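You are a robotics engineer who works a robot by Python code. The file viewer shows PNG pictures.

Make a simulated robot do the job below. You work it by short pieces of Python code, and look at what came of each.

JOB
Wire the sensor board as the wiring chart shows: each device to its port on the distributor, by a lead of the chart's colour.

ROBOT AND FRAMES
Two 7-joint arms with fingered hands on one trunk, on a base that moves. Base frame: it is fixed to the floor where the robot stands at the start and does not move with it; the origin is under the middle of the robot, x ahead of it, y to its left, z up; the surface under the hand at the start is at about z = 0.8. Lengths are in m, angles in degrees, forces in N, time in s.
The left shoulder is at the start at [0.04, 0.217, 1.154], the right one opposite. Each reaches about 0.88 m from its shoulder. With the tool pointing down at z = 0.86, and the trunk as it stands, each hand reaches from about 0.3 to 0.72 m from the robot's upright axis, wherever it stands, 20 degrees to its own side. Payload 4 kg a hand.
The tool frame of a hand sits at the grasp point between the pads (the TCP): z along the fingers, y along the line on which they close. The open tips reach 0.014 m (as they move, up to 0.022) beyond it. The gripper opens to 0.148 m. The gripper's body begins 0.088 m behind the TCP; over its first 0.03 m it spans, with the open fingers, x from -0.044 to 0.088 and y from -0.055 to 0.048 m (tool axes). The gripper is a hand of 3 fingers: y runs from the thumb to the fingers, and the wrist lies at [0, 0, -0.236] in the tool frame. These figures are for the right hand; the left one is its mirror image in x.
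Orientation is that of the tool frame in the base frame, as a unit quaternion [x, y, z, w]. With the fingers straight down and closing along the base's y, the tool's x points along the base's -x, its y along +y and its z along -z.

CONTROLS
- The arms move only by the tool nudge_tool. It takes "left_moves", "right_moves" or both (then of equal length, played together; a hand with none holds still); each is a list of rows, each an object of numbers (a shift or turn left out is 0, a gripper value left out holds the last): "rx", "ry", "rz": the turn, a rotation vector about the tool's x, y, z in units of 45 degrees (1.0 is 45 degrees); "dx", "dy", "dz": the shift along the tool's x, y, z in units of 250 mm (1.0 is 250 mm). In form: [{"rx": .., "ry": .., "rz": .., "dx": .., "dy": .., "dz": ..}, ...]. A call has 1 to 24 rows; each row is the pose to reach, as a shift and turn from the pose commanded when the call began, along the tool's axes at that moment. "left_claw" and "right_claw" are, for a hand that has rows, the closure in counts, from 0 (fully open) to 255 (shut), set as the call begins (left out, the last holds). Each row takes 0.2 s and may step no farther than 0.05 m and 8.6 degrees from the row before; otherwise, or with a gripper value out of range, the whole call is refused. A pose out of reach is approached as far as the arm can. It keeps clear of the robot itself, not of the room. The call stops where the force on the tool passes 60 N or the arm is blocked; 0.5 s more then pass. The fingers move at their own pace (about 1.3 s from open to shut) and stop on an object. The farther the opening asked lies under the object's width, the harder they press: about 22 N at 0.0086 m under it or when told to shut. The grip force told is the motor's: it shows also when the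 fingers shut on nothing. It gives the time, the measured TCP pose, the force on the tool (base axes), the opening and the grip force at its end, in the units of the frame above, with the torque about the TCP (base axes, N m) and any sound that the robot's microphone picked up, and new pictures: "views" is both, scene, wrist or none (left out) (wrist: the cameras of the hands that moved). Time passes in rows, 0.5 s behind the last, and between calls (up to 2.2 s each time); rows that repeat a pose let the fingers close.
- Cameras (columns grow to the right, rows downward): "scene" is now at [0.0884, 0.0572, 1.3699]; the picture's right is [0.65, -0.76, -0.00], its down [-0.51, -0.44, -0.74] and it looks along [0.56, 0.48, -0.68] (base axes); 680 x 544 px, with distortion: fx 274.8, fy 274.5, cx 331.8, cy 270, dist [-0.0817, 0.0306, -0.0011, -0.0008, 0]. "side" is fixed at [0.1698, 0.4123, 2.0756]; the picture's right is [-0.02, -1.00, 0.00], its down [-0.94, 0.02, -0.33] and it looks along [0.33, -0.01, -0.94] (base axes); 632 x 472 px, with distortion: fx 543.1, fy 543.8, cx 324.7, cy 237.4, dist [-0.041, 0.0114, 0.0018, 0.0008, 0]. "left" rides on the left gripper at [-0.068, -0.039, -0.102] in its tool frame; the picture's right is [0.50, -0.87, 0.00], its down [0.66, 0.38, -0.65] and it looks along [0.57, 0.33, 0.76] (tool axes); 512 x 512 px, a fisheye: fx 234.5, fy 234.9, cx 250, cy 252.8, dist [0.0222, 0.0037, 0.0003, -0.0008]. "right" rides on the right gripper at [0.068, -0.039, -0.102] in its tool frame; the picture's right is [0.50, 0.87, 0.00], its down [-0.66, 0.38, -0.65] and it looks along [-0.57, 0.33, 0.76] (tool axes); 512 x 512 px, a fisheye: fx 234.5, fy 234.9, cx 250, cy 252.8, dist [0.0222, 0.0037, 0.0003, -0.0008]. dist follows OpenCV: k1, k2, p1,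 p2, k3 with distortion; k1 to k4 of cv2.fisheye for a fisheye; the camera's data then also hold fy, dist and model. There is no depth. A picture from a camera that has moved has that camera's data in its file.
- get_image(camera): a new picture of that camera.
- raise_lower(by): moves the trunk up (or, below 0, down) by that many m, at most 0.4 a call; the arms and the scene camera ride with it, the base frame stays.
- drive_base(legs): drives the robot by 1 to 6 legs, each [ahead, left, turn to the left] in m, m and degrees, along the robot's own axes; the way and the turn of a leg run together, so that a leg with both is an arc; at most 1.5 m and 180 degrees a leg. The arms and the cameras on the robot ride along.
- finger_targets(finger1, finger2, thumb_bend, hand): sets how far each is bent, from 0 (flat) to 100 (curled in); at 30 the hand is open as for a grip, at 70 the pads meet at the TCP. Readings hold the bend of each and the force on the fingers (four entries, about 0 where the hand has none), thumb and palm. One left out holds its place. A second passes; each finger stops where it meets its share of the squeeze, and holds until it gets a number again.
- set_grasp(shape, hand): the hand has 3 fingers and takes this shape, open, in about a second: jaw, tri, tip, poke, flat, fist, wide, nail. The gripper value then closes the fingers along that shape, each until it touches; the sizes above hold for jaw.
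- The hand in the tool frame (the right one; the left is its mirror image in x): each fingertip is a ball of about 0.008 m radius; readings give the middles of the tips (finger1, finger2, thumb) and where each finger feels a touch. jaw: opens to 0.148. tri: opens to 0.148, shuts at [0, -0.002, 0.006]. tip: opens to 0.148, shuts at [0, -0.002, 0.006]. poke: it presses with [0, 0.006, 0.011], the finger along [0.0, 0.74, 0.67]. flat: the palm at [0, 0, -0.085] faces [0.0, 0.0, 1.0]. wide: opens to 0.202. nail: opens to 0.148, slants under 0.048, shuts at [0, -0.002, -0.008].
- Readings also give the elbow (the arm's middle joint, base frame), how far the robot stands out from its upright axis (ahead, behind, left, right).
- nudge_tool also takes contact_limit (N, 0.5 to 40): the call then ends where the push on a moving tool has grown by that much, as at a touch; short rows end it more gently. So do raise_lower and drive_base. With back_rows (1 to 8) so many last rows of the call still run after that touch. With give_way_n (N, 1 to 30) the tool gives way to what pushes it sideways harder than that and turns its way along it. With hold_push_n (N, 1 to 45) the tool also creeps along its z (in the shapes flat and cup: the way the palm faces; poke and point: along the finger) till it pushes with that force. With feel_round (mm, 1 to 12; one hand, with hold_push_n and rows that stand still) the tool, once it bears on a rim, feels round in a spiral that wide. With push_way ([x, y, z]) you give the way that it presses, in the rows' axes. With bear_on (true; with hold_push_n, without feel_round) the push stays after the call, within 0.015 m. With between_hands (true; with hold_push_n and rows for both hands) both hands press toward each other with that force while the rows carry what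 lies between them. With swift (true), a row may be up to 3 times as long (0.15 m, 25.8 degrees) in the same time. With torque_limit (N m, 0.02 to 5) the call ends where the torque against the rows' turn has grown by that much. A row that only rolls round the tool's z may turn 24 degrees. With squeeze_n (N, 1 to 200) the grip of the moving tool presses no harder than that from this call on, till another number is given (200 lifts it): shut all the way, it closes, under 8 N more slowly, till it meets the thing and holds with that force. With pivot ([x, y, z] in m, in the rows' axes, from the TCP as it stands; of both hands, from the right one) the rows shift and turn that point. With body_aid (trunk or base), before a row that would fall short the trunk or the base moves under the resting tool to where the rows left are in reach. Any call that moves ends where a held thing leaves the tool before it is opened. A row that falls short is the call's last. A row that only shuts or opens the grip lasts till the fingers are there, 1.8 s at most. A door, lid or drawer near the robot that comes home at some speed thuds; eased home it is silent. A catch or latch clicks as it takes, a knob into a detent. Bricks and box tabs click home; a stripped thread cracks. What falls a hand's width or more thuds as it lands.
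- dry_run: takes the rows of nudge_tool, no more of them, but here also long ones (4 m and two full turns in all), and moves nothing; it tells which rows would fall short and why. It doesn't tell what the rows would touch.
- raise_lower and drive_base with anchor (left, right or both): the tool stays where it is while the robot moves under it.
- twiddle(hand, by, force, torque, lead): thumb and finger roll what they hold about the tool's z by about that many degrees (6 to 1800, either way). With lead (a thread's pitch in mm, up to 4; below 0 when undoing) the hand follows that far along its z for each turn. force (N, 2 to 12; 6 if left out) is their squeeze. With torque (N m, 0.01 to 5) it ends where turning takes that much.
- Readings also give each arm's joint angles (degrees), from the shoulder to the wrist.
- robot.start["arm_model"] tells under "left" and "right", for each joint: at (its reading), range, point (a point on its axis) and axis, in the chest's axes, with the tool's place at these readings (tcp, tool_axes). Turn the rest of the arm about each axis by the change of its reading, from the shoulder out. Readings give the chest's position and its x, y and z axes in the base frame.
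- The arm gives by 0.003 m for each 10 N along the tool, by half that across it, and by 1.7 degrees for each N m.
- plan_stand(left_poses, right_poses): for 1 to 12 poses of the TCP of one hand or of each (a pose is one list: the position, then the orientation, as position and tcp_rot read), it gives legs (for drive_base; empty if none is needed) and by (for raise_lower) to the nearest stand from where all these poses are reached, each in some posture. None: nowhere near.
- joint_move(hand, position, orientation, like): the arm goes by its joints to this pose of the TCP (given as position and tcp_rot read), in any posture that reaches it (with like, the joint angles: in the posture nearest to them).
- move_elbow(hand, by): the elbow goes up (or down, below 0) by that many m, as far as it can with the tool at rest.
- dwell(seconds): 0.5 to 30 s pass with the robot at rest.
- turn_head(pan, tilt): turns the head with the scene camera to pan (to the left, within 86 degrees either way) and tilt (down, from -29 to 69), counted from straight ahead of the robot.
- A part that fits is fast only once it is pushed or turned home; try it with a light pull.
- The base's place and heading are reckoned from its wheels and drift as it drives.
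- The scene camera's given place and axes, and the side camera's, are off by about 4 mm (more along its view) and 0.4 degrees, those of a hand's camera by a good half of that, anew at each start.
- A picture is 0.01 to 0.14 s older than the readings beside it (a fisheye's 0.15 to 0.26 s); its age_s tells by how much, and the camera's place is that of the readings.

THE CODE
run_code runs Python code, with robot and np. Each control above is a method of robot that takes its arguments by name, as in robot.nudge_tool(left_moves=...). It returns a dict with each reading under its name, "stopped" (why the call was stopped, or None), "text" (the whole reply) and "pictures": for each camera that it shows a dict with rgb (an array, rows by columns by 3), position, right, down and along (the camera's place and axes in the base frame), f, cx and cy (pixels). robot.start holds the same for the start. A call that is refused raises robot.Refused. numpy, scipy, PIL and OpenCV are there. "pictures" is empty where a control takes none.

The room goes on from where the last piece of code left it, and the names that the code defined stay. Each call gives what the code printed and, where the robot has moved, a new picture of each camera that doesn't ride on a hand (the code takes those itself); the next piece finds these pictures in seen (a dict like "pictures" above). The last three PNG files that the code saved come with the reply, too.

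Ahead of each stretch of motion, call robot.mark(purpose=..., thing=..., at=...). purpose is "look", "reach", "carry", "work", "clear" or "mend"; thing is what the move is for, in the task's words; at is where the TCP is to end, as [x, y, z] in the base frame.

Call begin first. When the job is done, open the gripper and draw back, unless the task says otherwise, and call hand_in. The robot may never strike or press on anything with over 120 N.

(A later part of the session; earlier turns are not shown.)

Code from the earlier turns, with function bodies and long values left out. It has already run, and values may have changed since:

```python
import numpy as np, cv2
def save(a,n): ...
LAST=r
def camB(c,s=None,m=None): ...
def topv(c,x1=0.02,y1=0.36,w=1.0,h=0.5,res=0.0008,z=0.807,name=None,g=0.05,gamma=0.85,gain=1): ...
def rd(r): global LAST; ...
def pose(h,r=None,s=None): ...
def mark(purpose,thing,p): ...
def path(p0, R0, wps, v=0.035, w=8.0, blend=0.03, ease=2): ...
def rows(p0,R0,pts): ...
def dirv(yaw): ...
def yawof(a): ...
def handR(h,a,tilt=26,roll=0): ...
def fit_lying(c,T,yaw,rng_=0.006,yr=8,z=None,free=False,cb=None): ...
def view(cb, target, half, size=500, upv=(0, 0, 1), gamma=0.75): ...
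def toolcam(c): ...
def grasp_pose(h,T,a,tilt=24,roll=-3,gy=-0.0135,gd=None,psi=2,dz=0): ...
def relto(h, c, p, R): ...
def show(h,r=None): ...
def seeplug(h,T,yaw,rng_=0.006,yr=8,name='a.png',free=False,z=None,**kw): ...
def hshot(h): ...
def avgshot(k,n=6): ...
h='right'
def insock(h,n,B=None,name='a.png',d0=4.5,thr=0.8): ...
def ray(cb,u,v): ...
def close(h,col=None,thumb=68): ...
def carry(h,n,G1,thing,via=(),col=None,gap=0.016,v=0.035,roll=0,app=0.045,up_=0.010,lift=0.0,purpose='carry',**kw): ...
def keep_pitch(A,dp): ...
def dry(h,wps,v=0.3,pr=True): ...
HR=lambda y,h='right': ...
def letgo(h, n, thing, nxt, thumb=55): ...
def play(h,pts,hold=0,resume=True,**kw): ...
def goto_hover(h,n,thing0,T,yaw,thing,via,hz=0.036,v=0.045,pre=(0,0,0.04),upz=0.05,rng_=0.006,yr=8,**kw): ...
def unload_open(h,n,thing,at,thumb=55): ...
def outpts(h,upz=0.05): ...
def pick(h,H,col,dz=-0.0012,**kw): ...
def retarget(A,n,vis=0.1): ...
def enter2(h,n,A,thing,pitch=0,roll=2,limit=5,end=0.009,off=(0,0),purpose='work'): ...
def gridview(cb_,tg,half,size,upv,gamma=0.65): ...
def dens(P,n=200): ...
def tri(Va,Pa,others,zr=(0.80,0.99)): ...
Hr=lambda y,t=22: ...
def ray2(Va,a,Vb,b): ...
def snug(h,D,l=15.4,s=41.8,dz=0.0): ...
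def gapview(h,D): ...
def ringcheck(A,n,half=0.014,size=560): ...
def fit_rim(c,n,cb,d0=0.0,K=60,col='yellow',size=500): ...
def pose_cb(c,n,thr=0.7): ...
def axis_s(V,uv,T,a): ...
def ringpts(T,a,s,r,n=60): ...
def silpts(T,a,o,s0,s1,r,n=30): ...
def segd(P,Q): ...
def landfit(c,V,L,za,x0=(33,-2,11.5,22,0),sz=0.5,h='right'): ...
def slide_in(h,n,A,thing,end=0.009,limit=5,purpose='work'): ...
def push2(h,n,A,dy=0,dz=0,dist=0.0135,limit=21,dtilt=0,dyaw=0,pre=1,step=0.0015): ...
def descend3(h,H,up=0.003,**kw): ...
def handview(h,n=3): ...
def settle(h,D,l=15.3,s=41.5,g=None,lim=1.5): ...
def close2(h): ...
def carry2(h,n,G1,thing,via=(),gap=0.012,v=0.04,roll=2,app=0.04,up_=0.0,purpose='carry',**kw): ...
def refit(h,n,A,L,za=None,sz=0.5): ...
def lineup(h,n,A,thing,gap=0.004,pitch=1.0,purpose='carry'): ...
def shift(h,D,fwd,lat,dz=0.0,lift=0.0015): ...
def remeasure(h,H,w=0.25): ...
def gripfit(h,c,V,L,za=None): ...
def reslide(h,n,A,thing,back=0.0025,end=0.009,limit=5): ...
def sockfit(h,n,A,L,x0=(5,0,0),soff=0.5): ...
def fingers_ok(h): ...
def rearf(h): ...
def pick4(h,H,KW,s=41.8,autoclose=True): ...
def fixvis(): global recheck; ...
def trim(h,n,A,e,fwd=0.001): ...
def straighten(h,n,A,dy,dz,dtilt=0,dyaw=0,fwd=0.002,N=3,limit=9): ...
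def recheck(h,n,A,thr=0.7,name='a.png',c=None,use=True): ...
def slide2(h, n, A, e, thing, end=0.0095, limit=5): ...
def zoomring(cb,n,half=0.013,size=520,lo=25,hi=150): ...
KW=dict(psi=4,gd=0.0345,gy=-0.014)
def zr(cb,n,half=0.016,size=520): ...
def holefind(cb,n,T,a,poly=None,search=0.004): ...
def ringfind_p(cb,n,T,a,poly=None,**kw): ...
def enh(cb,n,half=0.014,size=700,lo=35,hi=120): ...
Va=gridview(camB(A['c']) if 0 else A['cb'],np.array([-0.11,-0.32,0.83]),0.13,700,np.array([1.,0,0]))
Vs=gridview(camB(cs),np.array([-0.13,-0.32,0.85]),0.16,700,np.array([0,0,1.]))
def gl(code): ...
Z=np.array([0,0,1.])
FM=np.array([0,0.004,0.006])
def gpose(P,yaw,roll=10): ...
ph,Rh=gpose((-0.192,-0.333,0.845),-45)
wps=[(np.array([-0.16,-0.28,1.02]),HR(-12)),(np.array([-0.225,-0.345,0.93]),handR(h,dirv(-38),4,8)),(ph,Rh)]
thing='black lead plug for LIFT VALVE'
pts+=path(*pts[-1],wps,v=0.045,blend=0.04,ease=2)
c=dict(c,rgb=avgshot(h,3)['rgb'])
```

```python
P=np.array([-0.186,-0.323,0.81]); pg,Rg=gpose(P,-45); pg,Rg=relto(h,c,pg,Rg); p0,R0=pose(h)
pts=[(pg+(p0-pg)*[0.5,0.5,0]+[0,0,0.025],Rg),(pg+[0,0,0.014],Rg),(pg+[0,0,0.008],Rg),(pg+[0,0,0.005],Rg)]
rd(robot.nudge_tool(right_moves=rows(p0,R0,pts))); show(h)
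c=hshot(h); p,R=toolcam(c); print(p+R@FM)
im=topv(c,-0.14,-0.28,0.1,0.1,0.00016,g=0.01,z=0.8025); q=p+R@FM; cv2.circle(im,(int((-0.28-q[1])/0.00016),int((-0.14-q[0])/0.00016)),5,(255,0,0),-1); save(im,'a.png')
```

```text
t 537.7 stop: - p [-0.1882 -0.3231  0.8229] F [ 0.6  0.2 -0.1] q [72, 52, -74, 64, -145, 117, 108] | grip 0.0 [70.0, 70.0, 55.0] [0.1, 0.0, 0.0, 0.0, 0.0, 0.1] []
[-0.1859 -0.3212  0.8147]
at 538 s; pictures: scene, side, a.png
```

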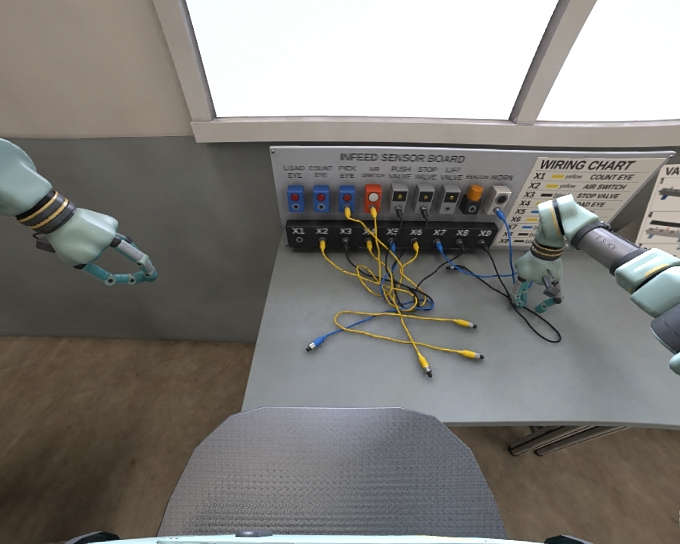

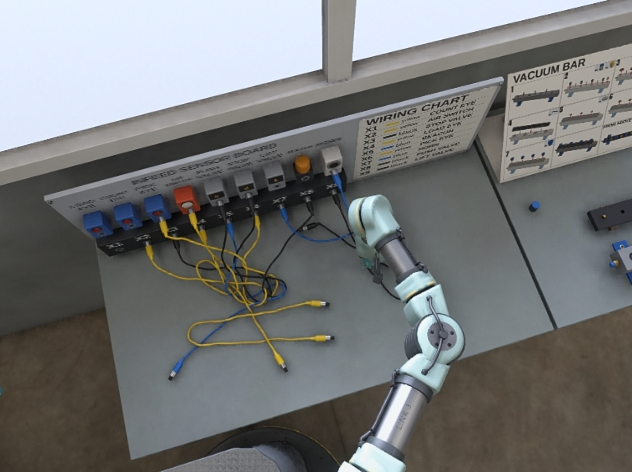

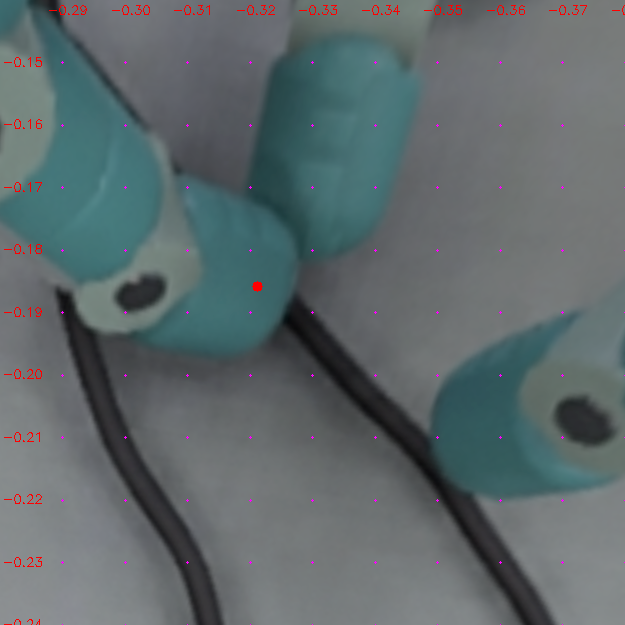

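```python
p0,R0=pose(h); mark('work',thing,gpose((-0.42,-0.25,0.81),-70)[0])
pts=[(p0+[0.0005,-0.0007,-z],R0) for z in np.arange(0.002,0.0091,0.001)]
rd(robot.nudge_tool(right_moves=rows(p0,R0,pts),contact_limit=2.5)); show(h); print(LAST[h+'_fingertips'],LAST.get(h+'_touch'))
c=hshot(h); p,R=toolcam(c); print(p+R@FM)
save(view(camB(c),p+R@[0,-0.005,0.012],0.035,600,upv=-R[:,2])[0],'a.png')
```

```text
t 539.6 stop: stopped in row 7 (right hand): the force on the tool changed by as much as  p [-0.1878 -0.3221  0.8154] F [ 0.1 -0.7  1.1] q [72, 51, -74, 64, -145, 116, 108] | grip 0.0 [70.0, 70.0, 55.0] [0.0, 0.1, 0.0, 0.0, 0.0, 0.1] []
[[0.0065, 0.0039, 0.0059], [-0.0074, 0.0043, 0.006], [0.0009, -0.0363, 0.0066]] None
[-0.1851 -0.3215  0.8102]
at 540 s; pictures: scene, side, a.png
```

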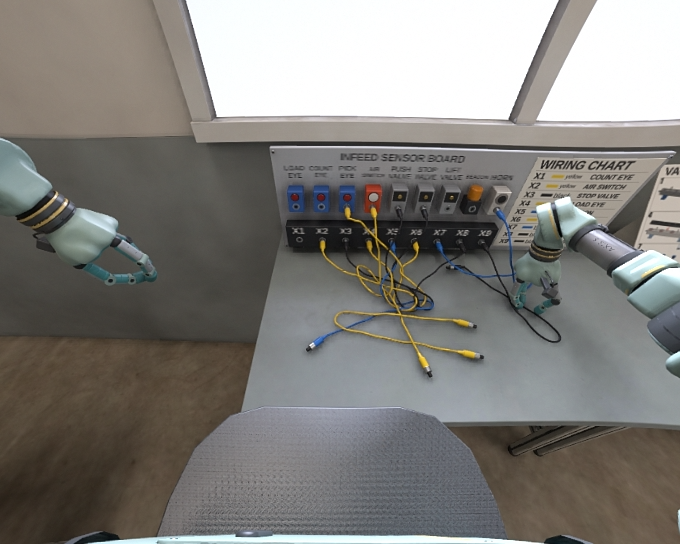

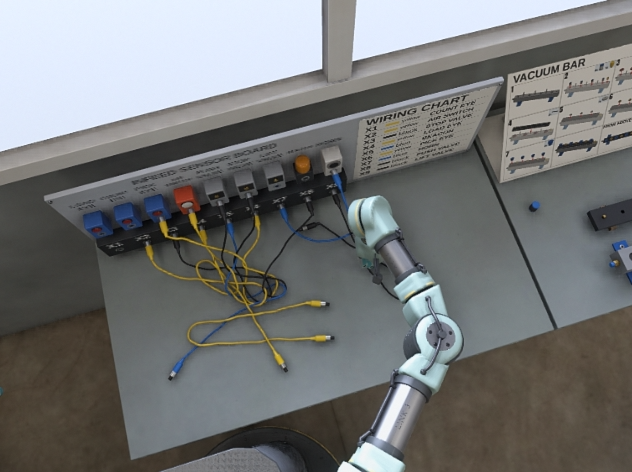

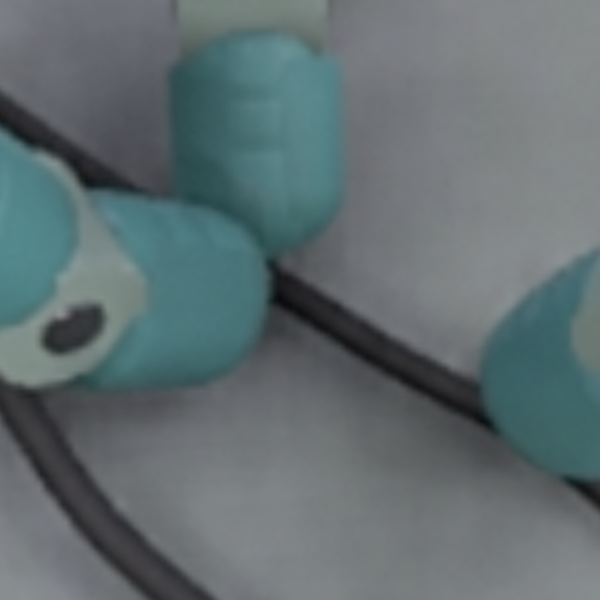

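```python
p0,R0=pose(h); zf=(p0+R0@FM)[2]
def gp(x,y,yaw): return gpose((x,y,zf-0.001),yaw)
pts=[(p0-[0,0,0.001],R0),(p0-[0,0,0.001],R0)]
pts+=path(*pts[-1],[gp(-0.29,-0.415,-48),gp(-0.37,-0.425,-58)],v=0.013,blend=0.04,ease=2); print(len(pts))
rd(robot.nudge_tool(right_moves=rows(p0,R0,pts[:24]),hold_push_n=3)); show(h); print(LAST[h+'_fingertips'],LAST.get(h+'_touch'))
c=hshot(h); cs=avgshot('scene',4)
save(np.hstack([topv(cs,0.02,-0.12,0.42,0.48,0.0007,g=0.05,z=0.803),topv(c,0.02,-0.12,0.42,0.48,0.0007,g=0.05,z=0.803)]),'a.png')
```

```text
21
t 544.3 stop: - p [-0.372  -0.4265  0.818 ] F [1.5 1.1 3.9] q [55, 82, -67, 91, -132, 105, 123] | grip 0.1 [69.0, 70.0, 55.0] [0.0, 0.0, 0.0, 0.0, 0.0, 0.0] []
[[0.0071, 0.0046, 0.0057], [-0.0082, 0.0026, 0.008], [0.0009, -0.0363, 0.0066]] None
at 544 s; pictures: scene, side, a.png
```

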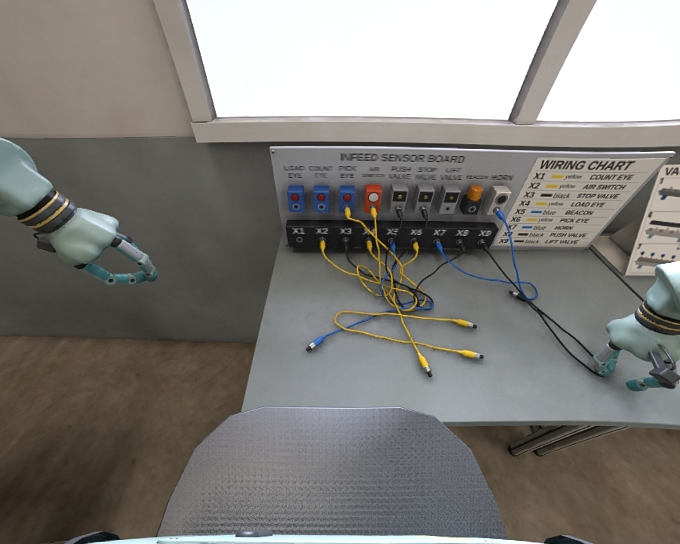

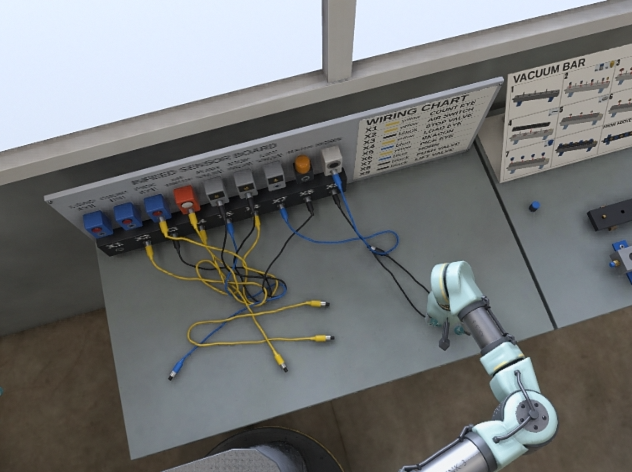

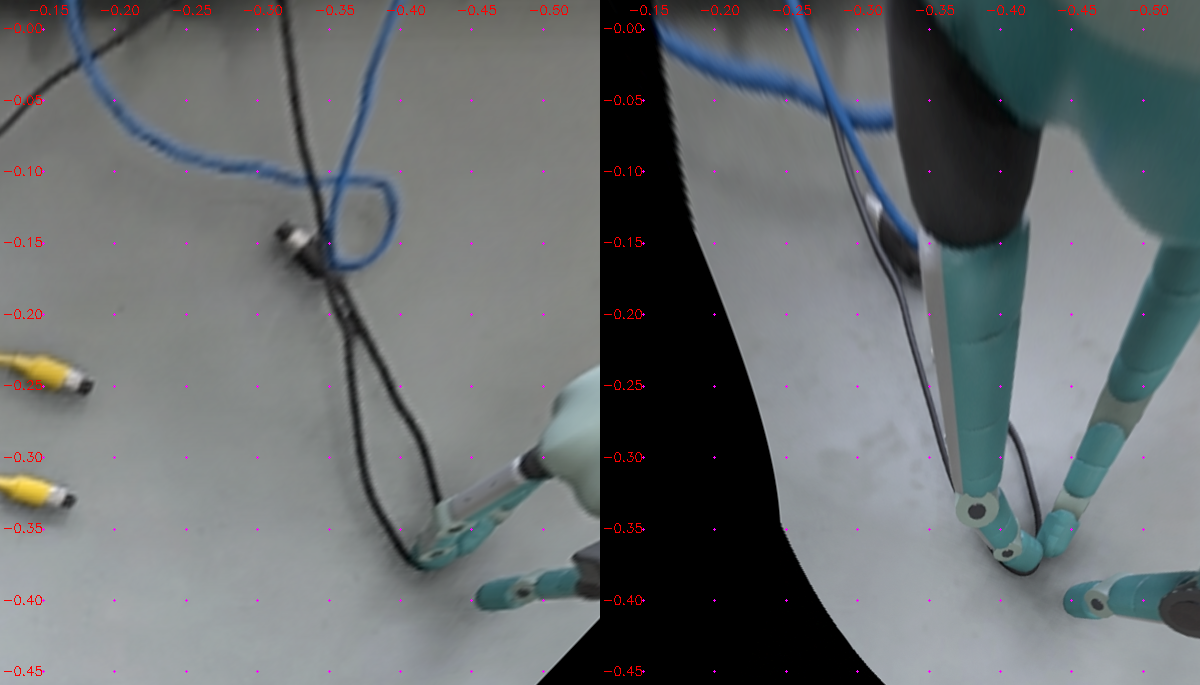

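```python
p0,R0=pose(h); zf=(p0+R0@FM)[2]+0.001
arc=lambda a_,r=0.362:(-0.046+r*np.cos(np.radians(a_)),-0.264+r*np.sin(np.radians(a_)))
pts=path(p0,R0,[gp(*arc(195),-64),gp(*arc(183),-70),gp(*arc(170),-75)],v=0.013,blend=0.03,ease=2); print(len(pts))
rd(robot.nudge_tool(right_moves=rows(p0,R0,pts[:24]),hold_push_n=3)); show(h); print(LAST[h+'_fingertips'],LAST.get(h+'_touch'))
cd=avgshot('side',4); cs=avgshot('scene',4)
save(np.hstack([topv(cs,0.02,-0.12,0.42,0.48,0.0007,g=0.05,z=0.803),topv(cd,0.02,-0.12,0.42,0.48,0.0007,g=0.05,z=0.803)]),'a.png')
```

```text
20
t 548.8 stop: - p [-0.4068 -0.2026  0.8174] F [ 1.7 -3.7  5.3] q [44, 70, -54, 126, -143, 123, 174] | grip 0.0 [70.0, 70.0, 55.0] [0.0, 0.1, 0.0, 0.0, 0.1, 0.0] []
[[0.006, 0.0049, 0.0054], [-0.0085, 0.0011, 0.0059], [0.0009, -0.0363, 0.0066]] None
at 549 s; pictures: scene, side, a.png
```

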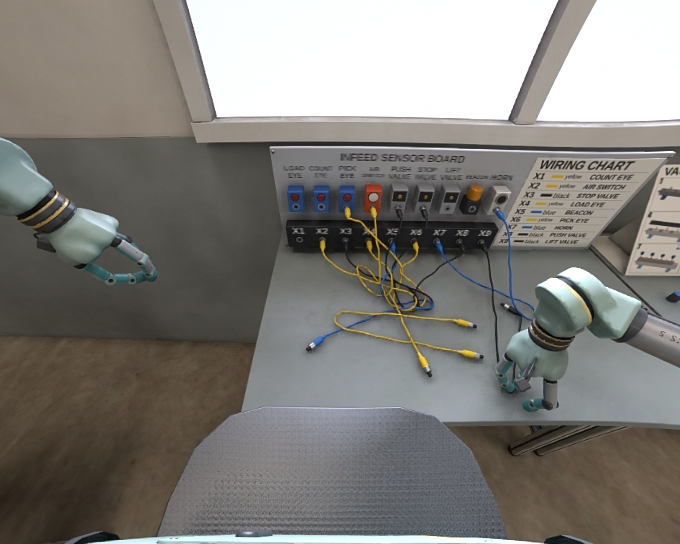

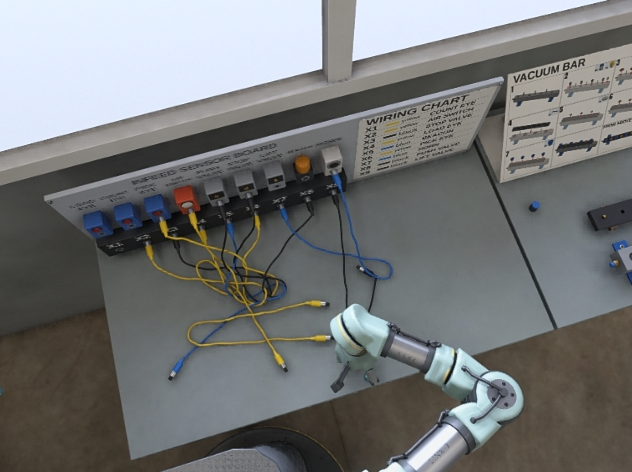

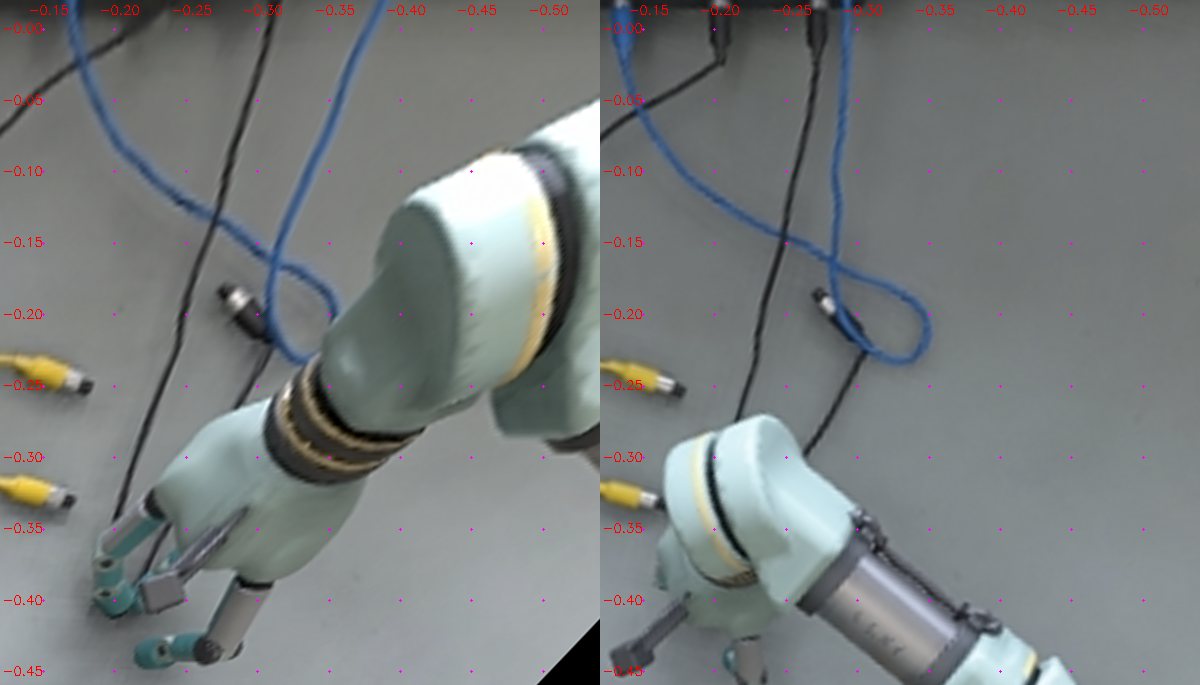

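```python
cs=avgshot('scene',10); cd=avgshot('side',10)
tg=np.array([-0.19,-0.30,0.82]); Vs=gridview(camB(cs),tg,0.09,700,np.array([0,0,1.])); Vd=gridview(camB(cd),tg,0.09,700,np.array([1.,0,0]))
save(np.hstack([Vs[0],Vd[0]]),'a.png')
```

```text
at 549 s; pictures: a.png
```

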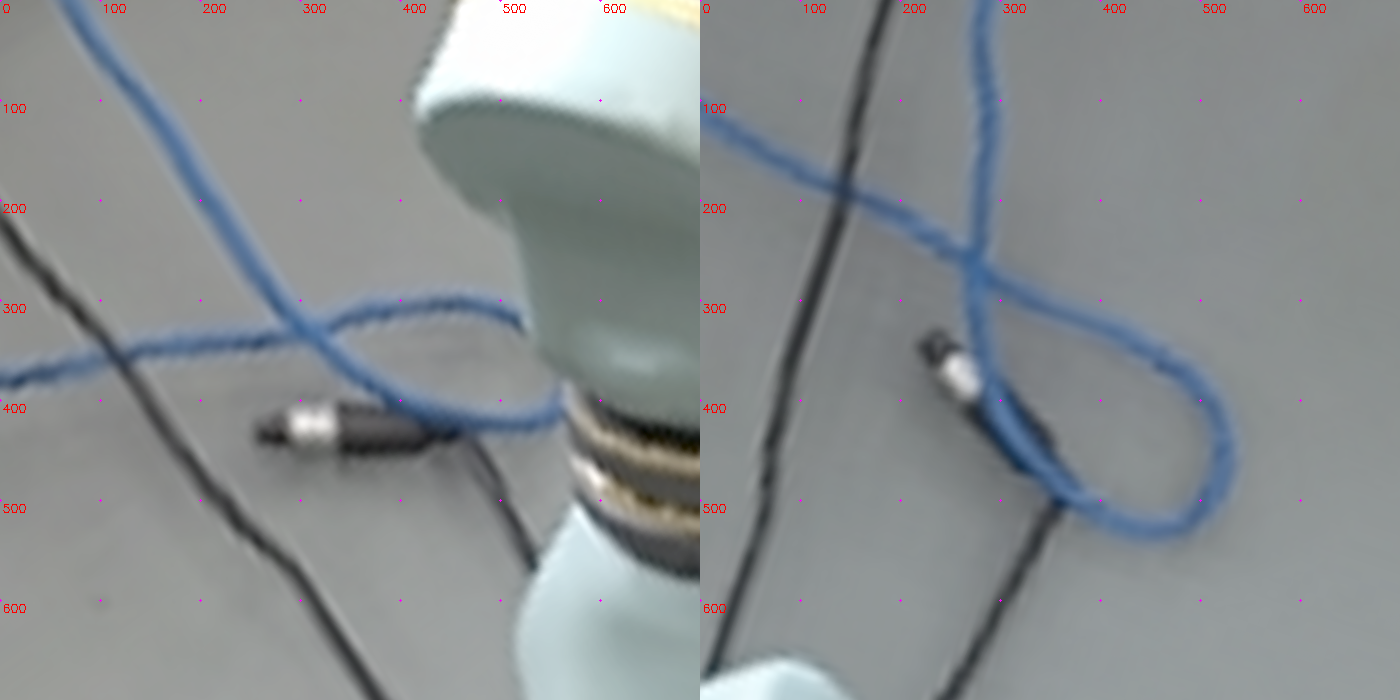

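```python
print('desc'); tri(Vs,[(120,70),(200,190),(280,305),(350,368),(420,410),(480,424),(540,420)],[(Vd,[(280,0),(288,130),(275,270),(285,370),(325,450),(380,505),(450,532),(505,505)])])
print('low'); tri(Vs,[(50,372),(200,343),(370,310),(450,303),(510,316)],[(Vd,[(0,115),(150,195),(300,285),(420,335),(490,375),(525,440),(520,480)])])
T,a,s=fit_lying(cs,np.array([-0.182,-0.272,0.807]),37,0.008,10); print(T,yawof(a),s)
```

```text
desc
[-0.141  -0.2705  0.9   ] [0.9]
[-0.1635 -0.2743  0.8728] [0.4]
[-0.1873 -0.2774  0.8475] [1.1]
[-0.205  -0.2838  0.8331] [1.4]
[-0.2183 -0.2954  0.8196] [0.9]
[-0.2276 -0.308   0.8122] [0.1]
[-0.2324 -0.3264  0.8043] [0.5]
low
[-0.148  -0.2347  0.8294] [0.5]
[-0.1663 -0.2695  0.8277] [0.5]
[-0.1841 -0.314   0.8215] [0.6]
[-0.1928 -0.3358  0.8154] [1.0]
[-0.2061 -0.3447  0.8129] [1.6]
[-0.184  -0.2699  0.807 ] 44.23152889730298 3.038438487489777
at 549 s; pictures: none, as the robot has not moved
```

```python
p0,R0=pose(h); Rk=handR(h,dirv(44),20,4); RF=np.array([0.007,0.004,0.006])
pl=np.array([-0.212,-0.326,0.811])-Rk@RF
mark('clear',thing,p0+[0.03,-0.02,0.06])
pts=[(p0+[0.002,-0.002,0.004],R0),(p0+[0.006,-0.004,0.014],R0)]
pts+=path(*pts[-1],[(p0+[0.04,-0.03,0.07],handR(h,dirv(-45),8,8)),(pl+[-0.04,0,0.075],handR(h,dirv(25),18,5)),(pl+[-0.004,0,0.04],Rk)],v=0.04,blend=0.04,ease=2)
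mark('reach','blue lead lying on the black plug',pl); play(h,pts,hold=1,resume='empty'); print(fingers_ok(h),LAST[h+'_fingertips'])
c=hshot(h); cs=avgshot('scene',4); cd=avgshot('side',4)
save(np.hstack([topv(k,-0.10,-0.18,0.22,0.22,0.0004,g=0.02,z=0.807) for k in (c,cs,cd)]),'a.png')
```

```text
t 553.3 stop: - p [-0.2106 -0.3262  0.8582] F [ 0.1  0.3 -0.4] q [58, 73, -59, 86, -116, 84, 31] | grip 0.1 [70.0, 70.0, 55.0] [0.0, 0.1, 0.1, 0.0, 0.0, 0.0] []
True [[0.0076, 0.0037, 0.0062], [-0.0063, 0.0038, 0.0066], [0.0009, -0.0363, 0.0066]]
at 553 s; pictures: scene, side, a.png
```

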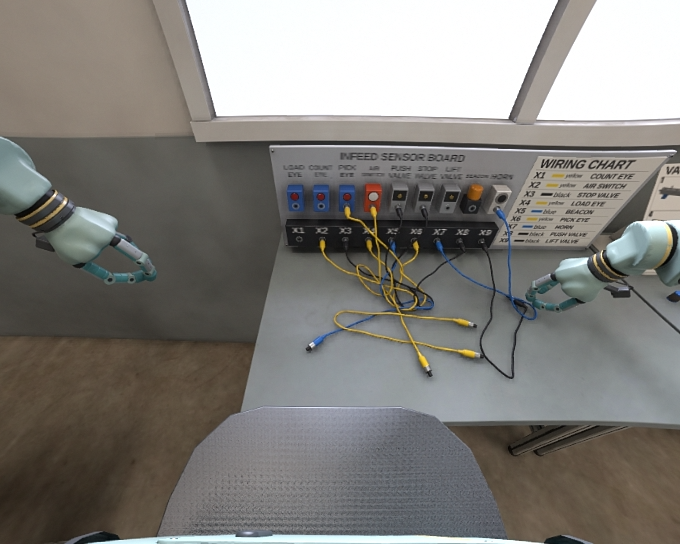

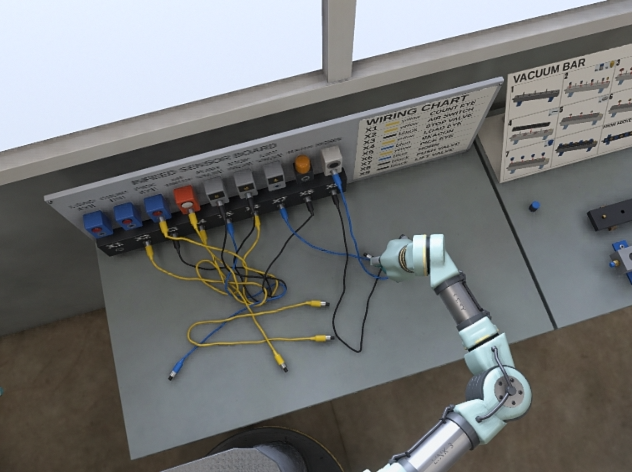

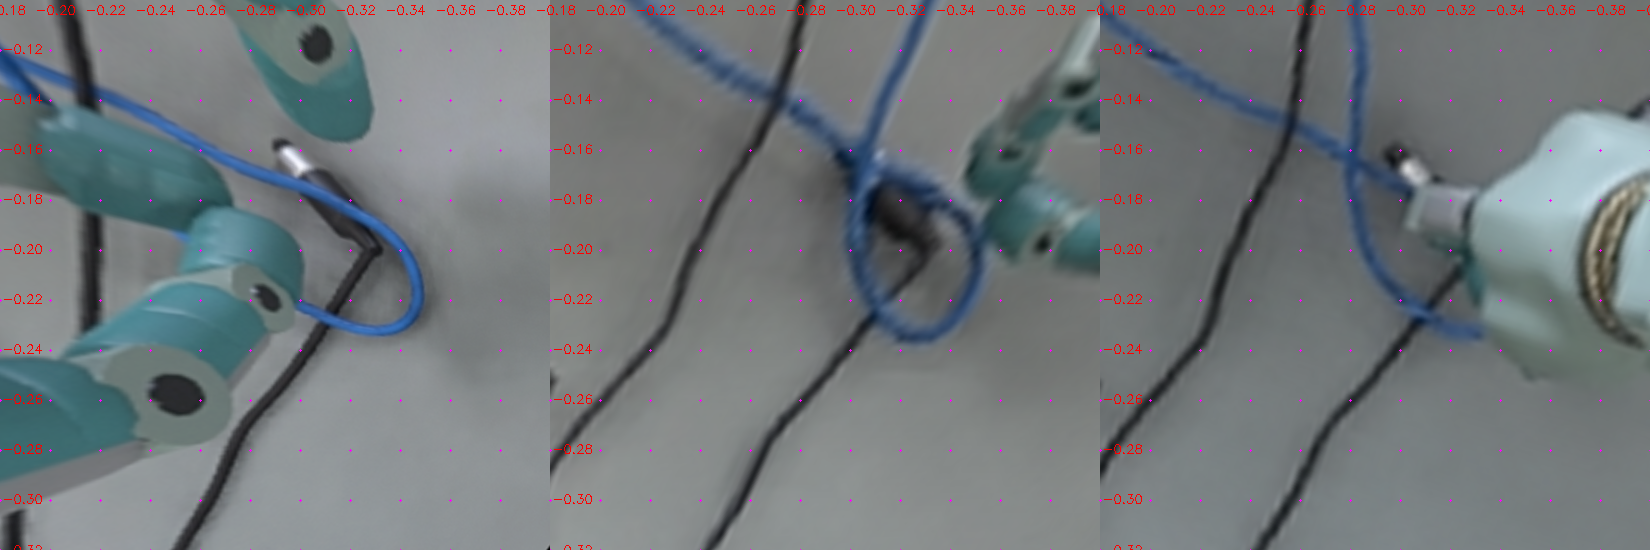

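```python
c=dict(c,rgb=avgshot(h,3)['rgb']); print(toolcam(c)[0],pose(h)[0])
save(topv(c,-0.18,-0.22,0.15,0.15,0.0002,g=0.01,z=0.8025),'a.png')
```

```text
[-0.2102 -0.3257  0.8576] [-0.2106 -0.3262  0.8582]
at 553 s; pictures: a.png
```

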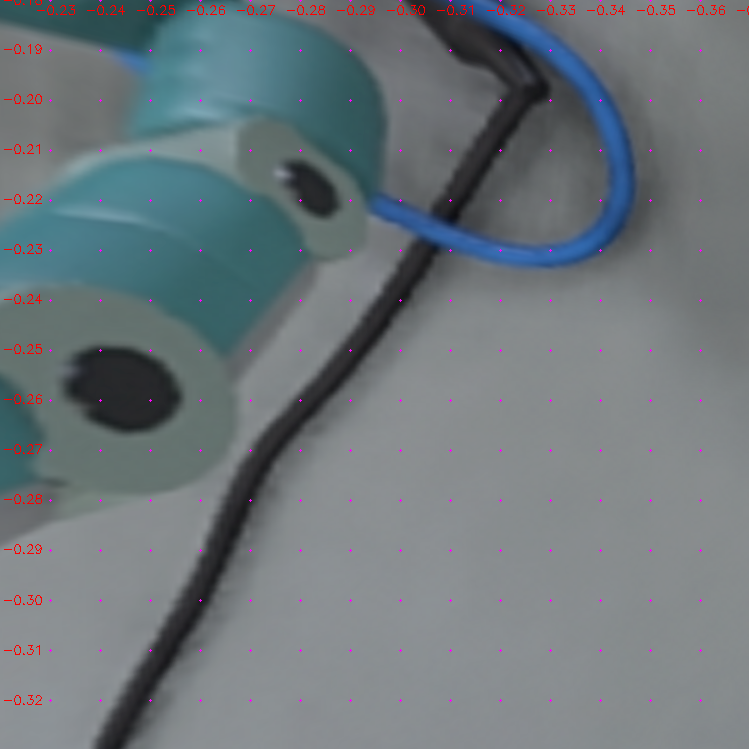

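```python
P=np.array([-0.261,-0.281,0.81]); pg,Rg=gpose(P,45,16); pg,Rg=relto(h,c,pg,Rg); p0,R0=pose(h); mark('reach',thing,pg)
pts=path(p0,R0,[(pg+[0,0,0.03],Rg),(pg+[0,0,0.005],Rg)],v=0.025,blend=0.015,ease=2)
rd(robot.nudge_tool(right_moves=rows(p0,R0,pts))); show(h)
c=hshot(h); p,R=toolcam(c); print(p+R@FM)
im=topv(c,-0.21,-0.23,0.1,0.1,0.00016,g=0.01,z=0.8025); q=p+R@FM; cv2.circle(im,(int((-0.23-q[1])/0.00016),int((-0.21-q[0])/0.00016)),5,(255,0,0),-1); save(im,'a.png')
```

```text
t 555.0 stop: - p [-0.2588 -0.2814  0.8178] F [-0.4 -0.3 -0.2] q [61, 70, -72, 110, -149, 99, 55] | grip 0.1 [70.0, 70.0, 55.0] [0.1, 0.0, 0.0, 0.0, 0.1, 0.0] []
[-0.2605 -0.2803  0.812 ]
at 555 s; pictures: scene, side, a.png
```

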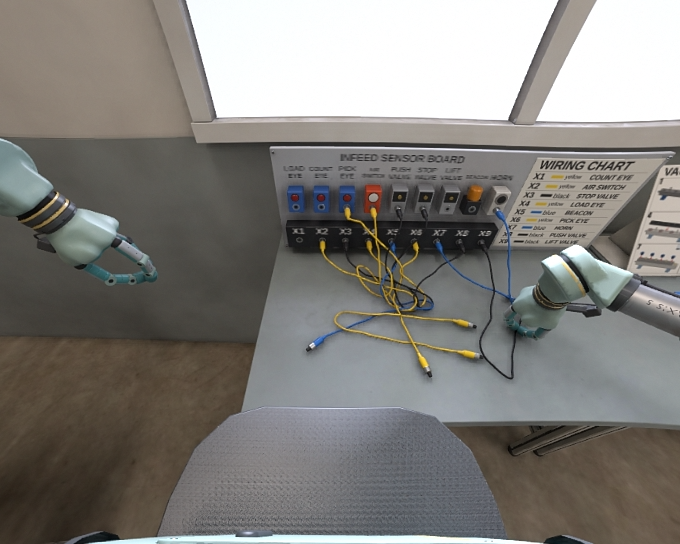

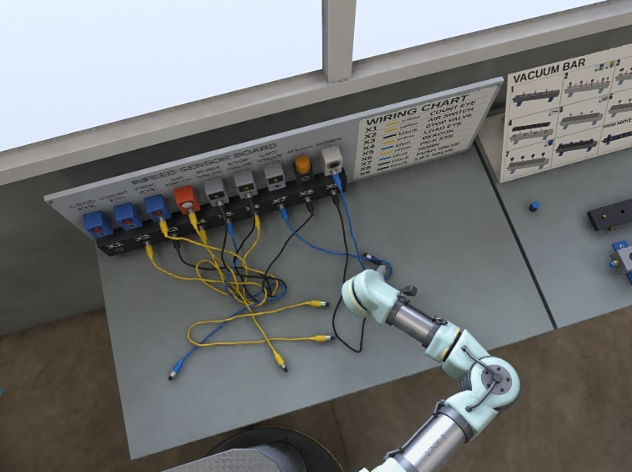

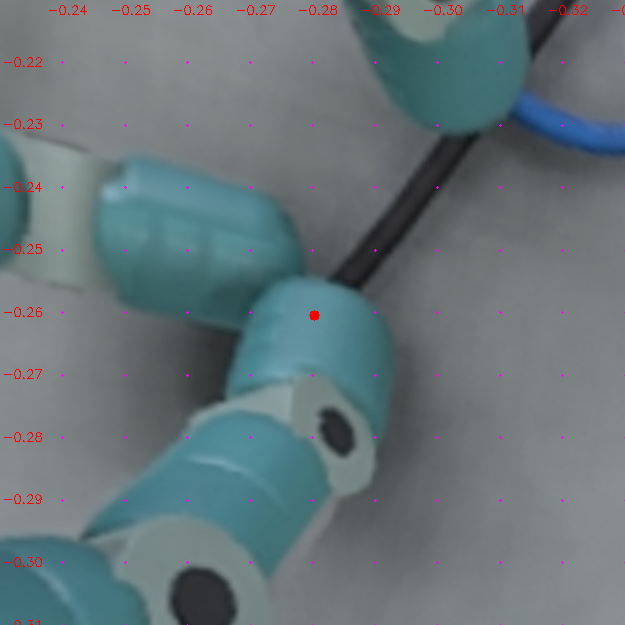

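```python
p0,R0=pose(h); fm=p0+R0@FM
pe,Re=gpose((-0.425,-0.325,fm[2]-0.0035),58,16); mark('work',thing,pe)
pts=[(p0-[0,0,0.002],R0),(p0-[0,0,0.0035],R0),(p0-[0,0,0.0035],R0),(p0-[0,0,0.0035],R0)]
pts+=path(*pts[-1],[gpose((-0.32,-0.29,fm[2]-0.0035),52,16),(pe,Re)],v=0.012,blend=0.03,ease=2); print(len(pts))
rw=rows(p0,R0,pts[:24]); print(robot.dry_run(right_moves=rw)['text'][:200])
rd(robot.nudge_tool(right_moves=rw,hold_push_n=3.5,push_way=[float(v) for v in R0.T@[0,0,-1.]])); show(h); print(LAST[h+'_fingertips'],LAST.get(h+'_touch'))
c=hshot(h); cd=avgshot('side',4); cs=avgshot('scene',4)
save(np.hstack([topv(k,-0.12,-0.16,0.28,0.35,0.0005,g=0.05,z=0.805) for k in (c,cs,cd)]),'a.png')
```

```text
21
every row is in reach
right fingertips at the last pose, as now bent (base frame): [[0.327, 0.212, 0.81], [0.331, 0.225, 0.81], [0.366, 0.208, 0.821]]
t 559.9 stop: - p [-0.4233 -0.3257  0.8162] F [ 0.3 -0.1  5. ] q [47, 98, -76, 132, -143, 72, 59] | grip 2.4 [70.0, 70.0, 55.0] [3.9, 0.7, 0.1, 0.1, 0.0, 0.0] []
[[0.0068, 0.0049, 0.0059], [-0.0078, 0.0046, 0.0057], [0.0009, -0.0363, 0.0066]] [[0.0031, 0.0082, 0.0146], [-0.0038, 0.0069, 0.0148], None]
at 560 s; pictures: scene, side, a.png
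```

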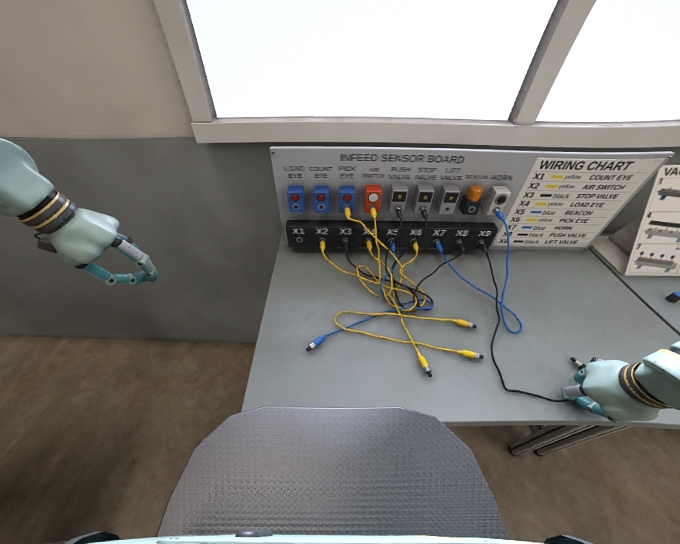

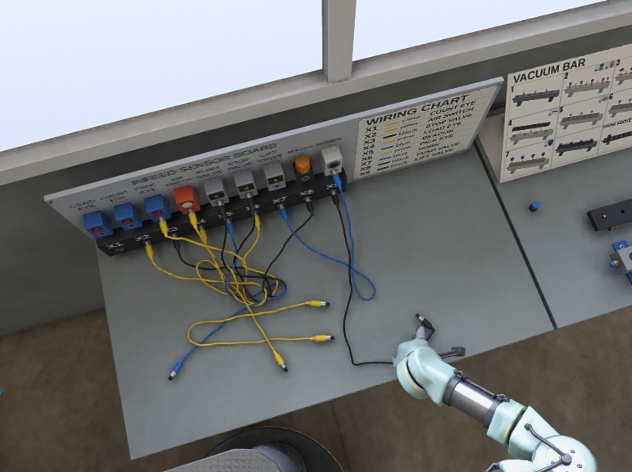

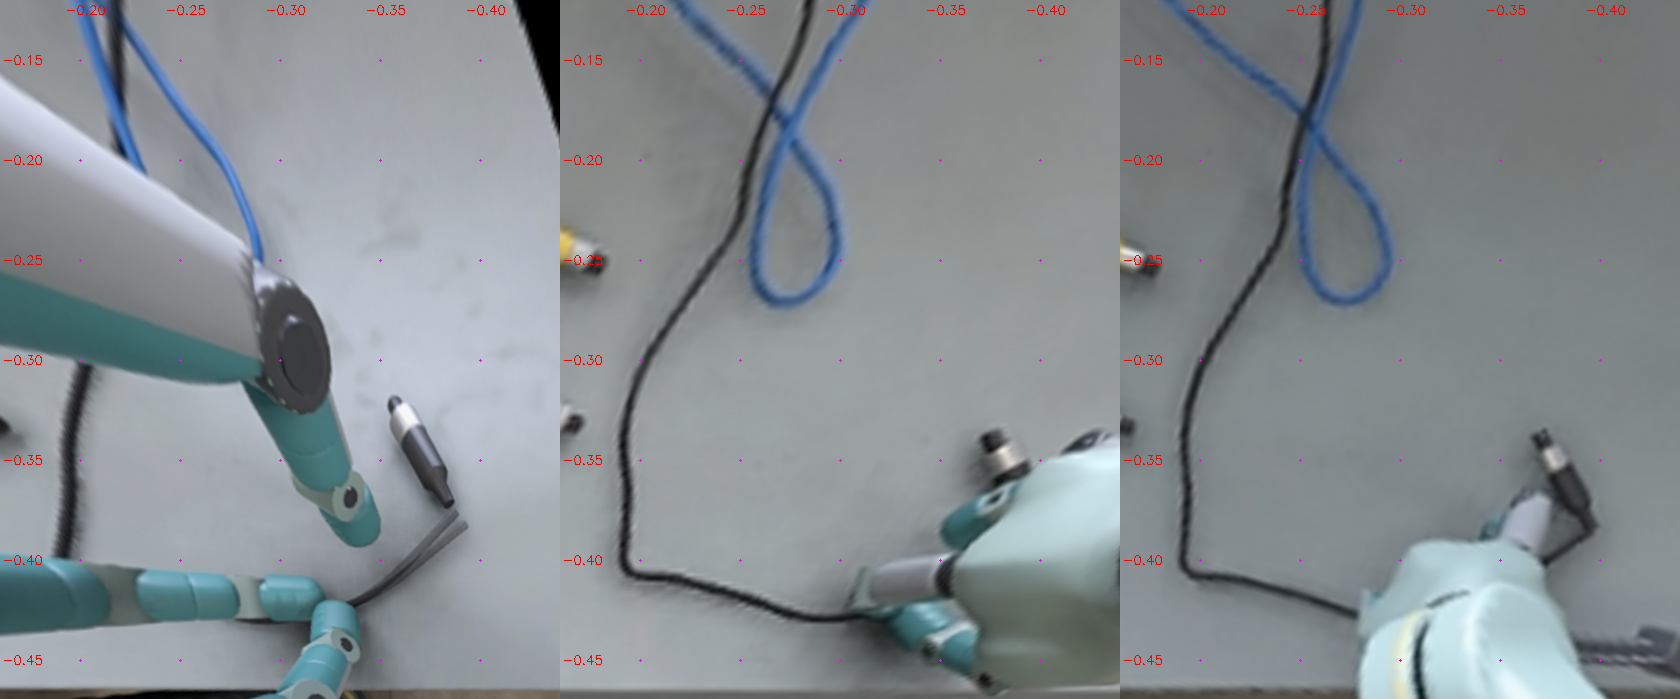

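```python
c=hshot(h); T,a,s=fit_lying(c,np.array([-0.335,-0.371,0.807]),28,0.012,14); print(T,yawof(a),s)
p0,R0=pose(h); pg,R=grasp_pose(h,np.array([T[0],T[1],0.807]),a,**KW); mark('reach',thing,pg)
pts=[(p0+[0,0,0.003],R0),(p0+[0,0,0.007],R0),(p0+[0.002,-0.001,0.018],R0)]
pts+=path(*pts[-1],[(0.5*(p0+pg)+[0,0,0.05],handR(h,dirv(42),12,8)),(pg+[0,0,0.038],R)],v=0.025,blend=0.02,ease=2)
play(h,pts,hold=1,resume='empty'); print(fingers_ok(h),LAST[h+'_fingertips'])
cd=avgshot('side',4); cs=avgshot('scene',4); c=hshot(h)
save(np.hstack([topv(k,-0.26,-0.28,0.2,0.2,0.0004,g=0.02,z=0.807) for k in (c,cs,cd)]),'a.png')
```

```text
[-0.3285 -0.3602  0.807 ] 30.26879716804401 2.9284894286468757
t 563.1 stop: - p [-0.366  -0.3665  0.8538] F [-0.8 -0.2 -0.2] q [56, 101, -78, 109, -94, 53, 52] | grip 0.2 [70.0, 70.0, 55.0] [0.0, 0.0, 0.0, 0.1, 0.0, 0.0] []
True [[0.0081, 0.0038, 0.0055], [-0.0068, 0.004, 0.0055], [0.0009, -0.0363, 0.0066]]
at 563 s; pictures: scene, side, a.png
```

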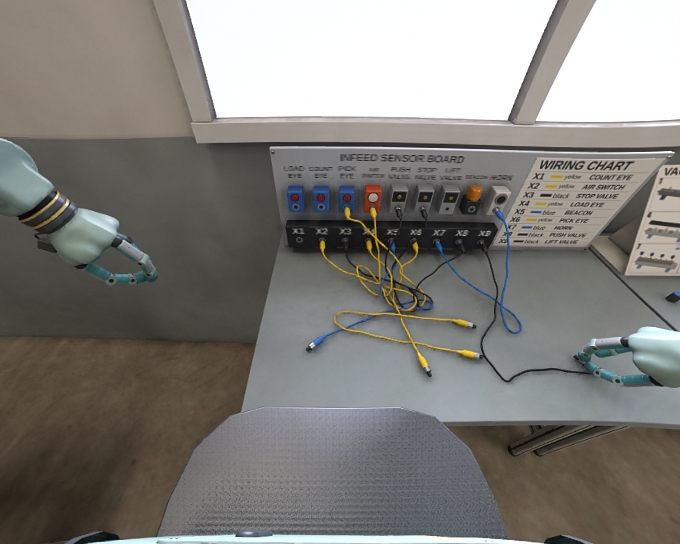

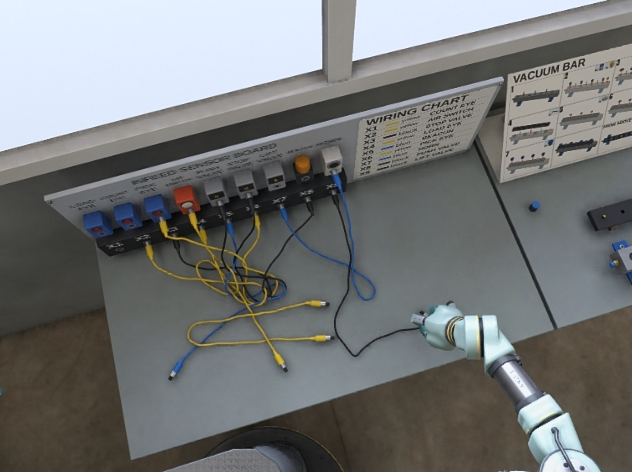

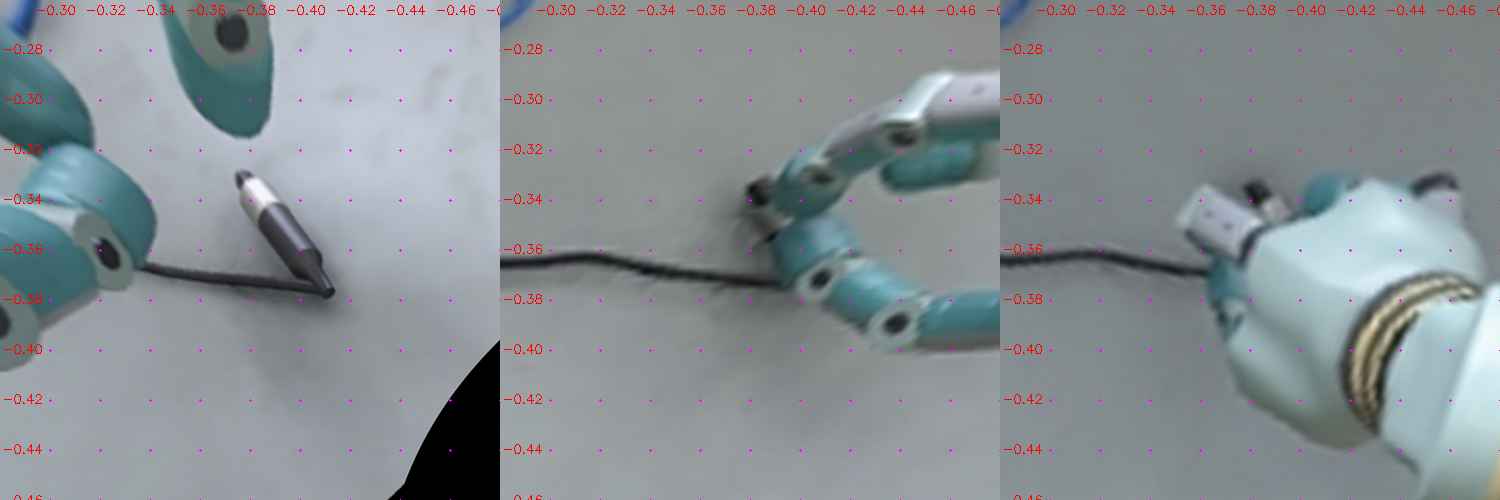

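```python
H=seeplug(h,np.array([-0.330,-0.376,0.807]),38,0.008,10,**KW)
c=H['c']; save(view(camB(c),H['T']-0.05*H['a'],0.03,700,upv=np.array([1.,0,0]))[0],'b.png'); print(LAST['clock'])
```

```text
plug [-0.3316 -0.3767  0.8066] yaw 38.0 pitch 0.0 s 2.72 ['D7']
563.1
at 563 s; pictures: a.png, b.png
```

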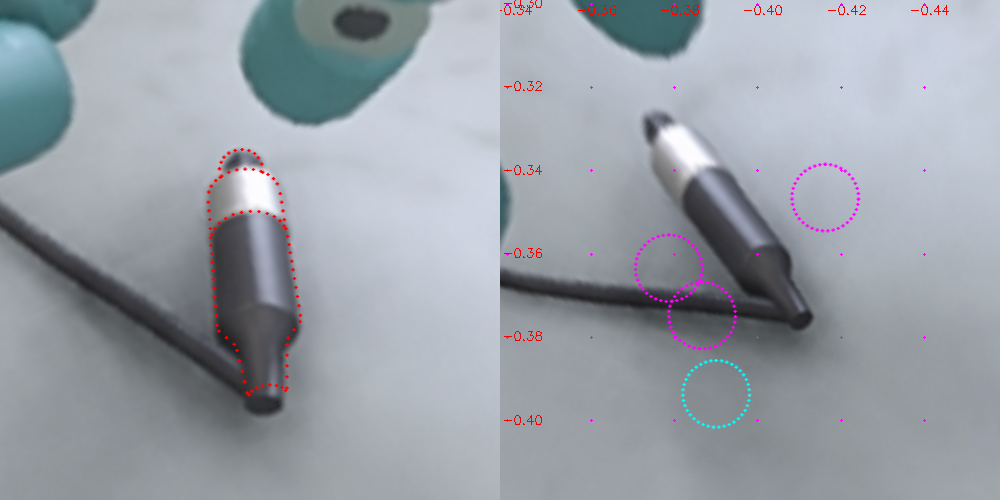

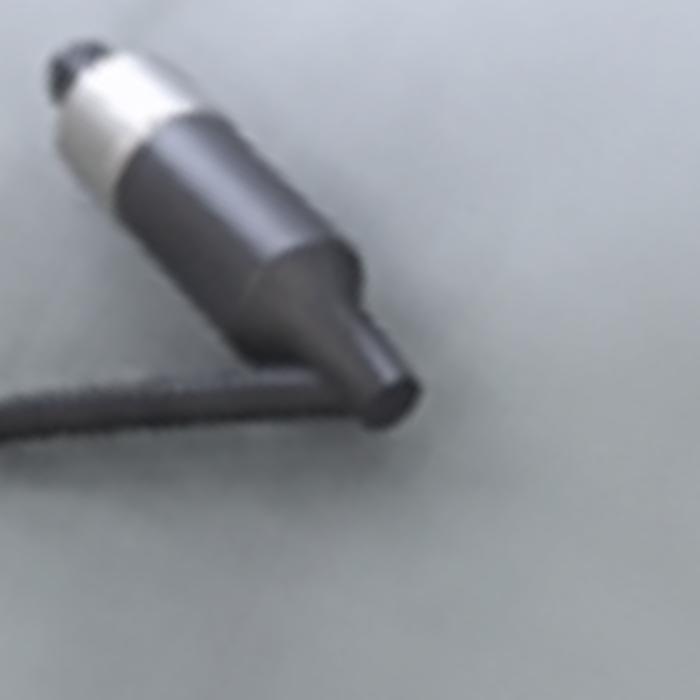

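```python
Bt=H['T']-0.056*H['a']; Bt[2]=0.807
def sw(th,s_,lat=0.0,dz=0.0):
    a_=dirv(th); T_=Bt+0.056*a_+(41-s_)*0.001*a_; pg_,R_=grasp_pose(h,T_,a_,**KW); pg_=pg_+np.cross(Z,a_)*lat+[0,0,dz]
    return relto(h,H['c'],pg_,R_)
p0,R0=pose(h)
pts=path(p0,R0,[sw(38,17,0.004,0.02),sw(38,17,0.004,0.0035)],v=0.014,blend=0.008,ease=2)
for th,s_,lat in [(36,17,0.002),(31,17,0.0005),(25,18,0),(18,20,0),(11,24,0),(4,29,0),(-3,34,0),(-9,37,0),(-14,39,0),(-18,40,0),(-20,40,0)]: pts.append(sw(th,s_,lat-0.0008,0.003))
mark('reach',thing,pts[-1][0]); print(len(pts)); play(h,pts,hold=0)
c=hshot(h); T,a,s=fit_lying(c,Bt+0.056*dirv(-22),-22,0.012,16); print(T,yawof(a),s)
D=remeasure(h,dict(T=T,a=a,c=c)); print(LAST[h+'_fingertips'],LAST.get(h+'_touch')); save(gapview(h,D),'a.png'); save(topv(D['c'],-0.29,-0.35,0.14,0.14,0.00025,g=0.02,z=0.807),'b.png')
```

```text
15
t 566.7 stop: - p [-0.3519 -0.4049  0.8207] F [-0.9  0.2  0.9] q [53, 97, -78, 114, -134, 57, 130] | grip 0.4 [70.0, 70.0, 55.0] [0.0, 1.1, 0.0, 0.0, 0.0, 0.1] []
[-0.3292 -0.4172  0.807 ] -4.911473149993284 2.401610154030941
plug [-0.3292 -0.4172  0.807 ] yaw -4.9 s 2.40, axial vs before 0.0 tips s,l,u [[26.3, 16.2, 5.1], [13.1, 12.0, 11.3], [32.8, -24.2, 8.2]]
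[[0.0087, 0.0047, 0.0059], [-0.0068, 0.004, 0.0055], [0.0009, -0.0363, 0.0066]] [None, [-0.0043, 0.001, 0.0099], None]
at 567 s; pictures: scene, side, a.png, b.png
```

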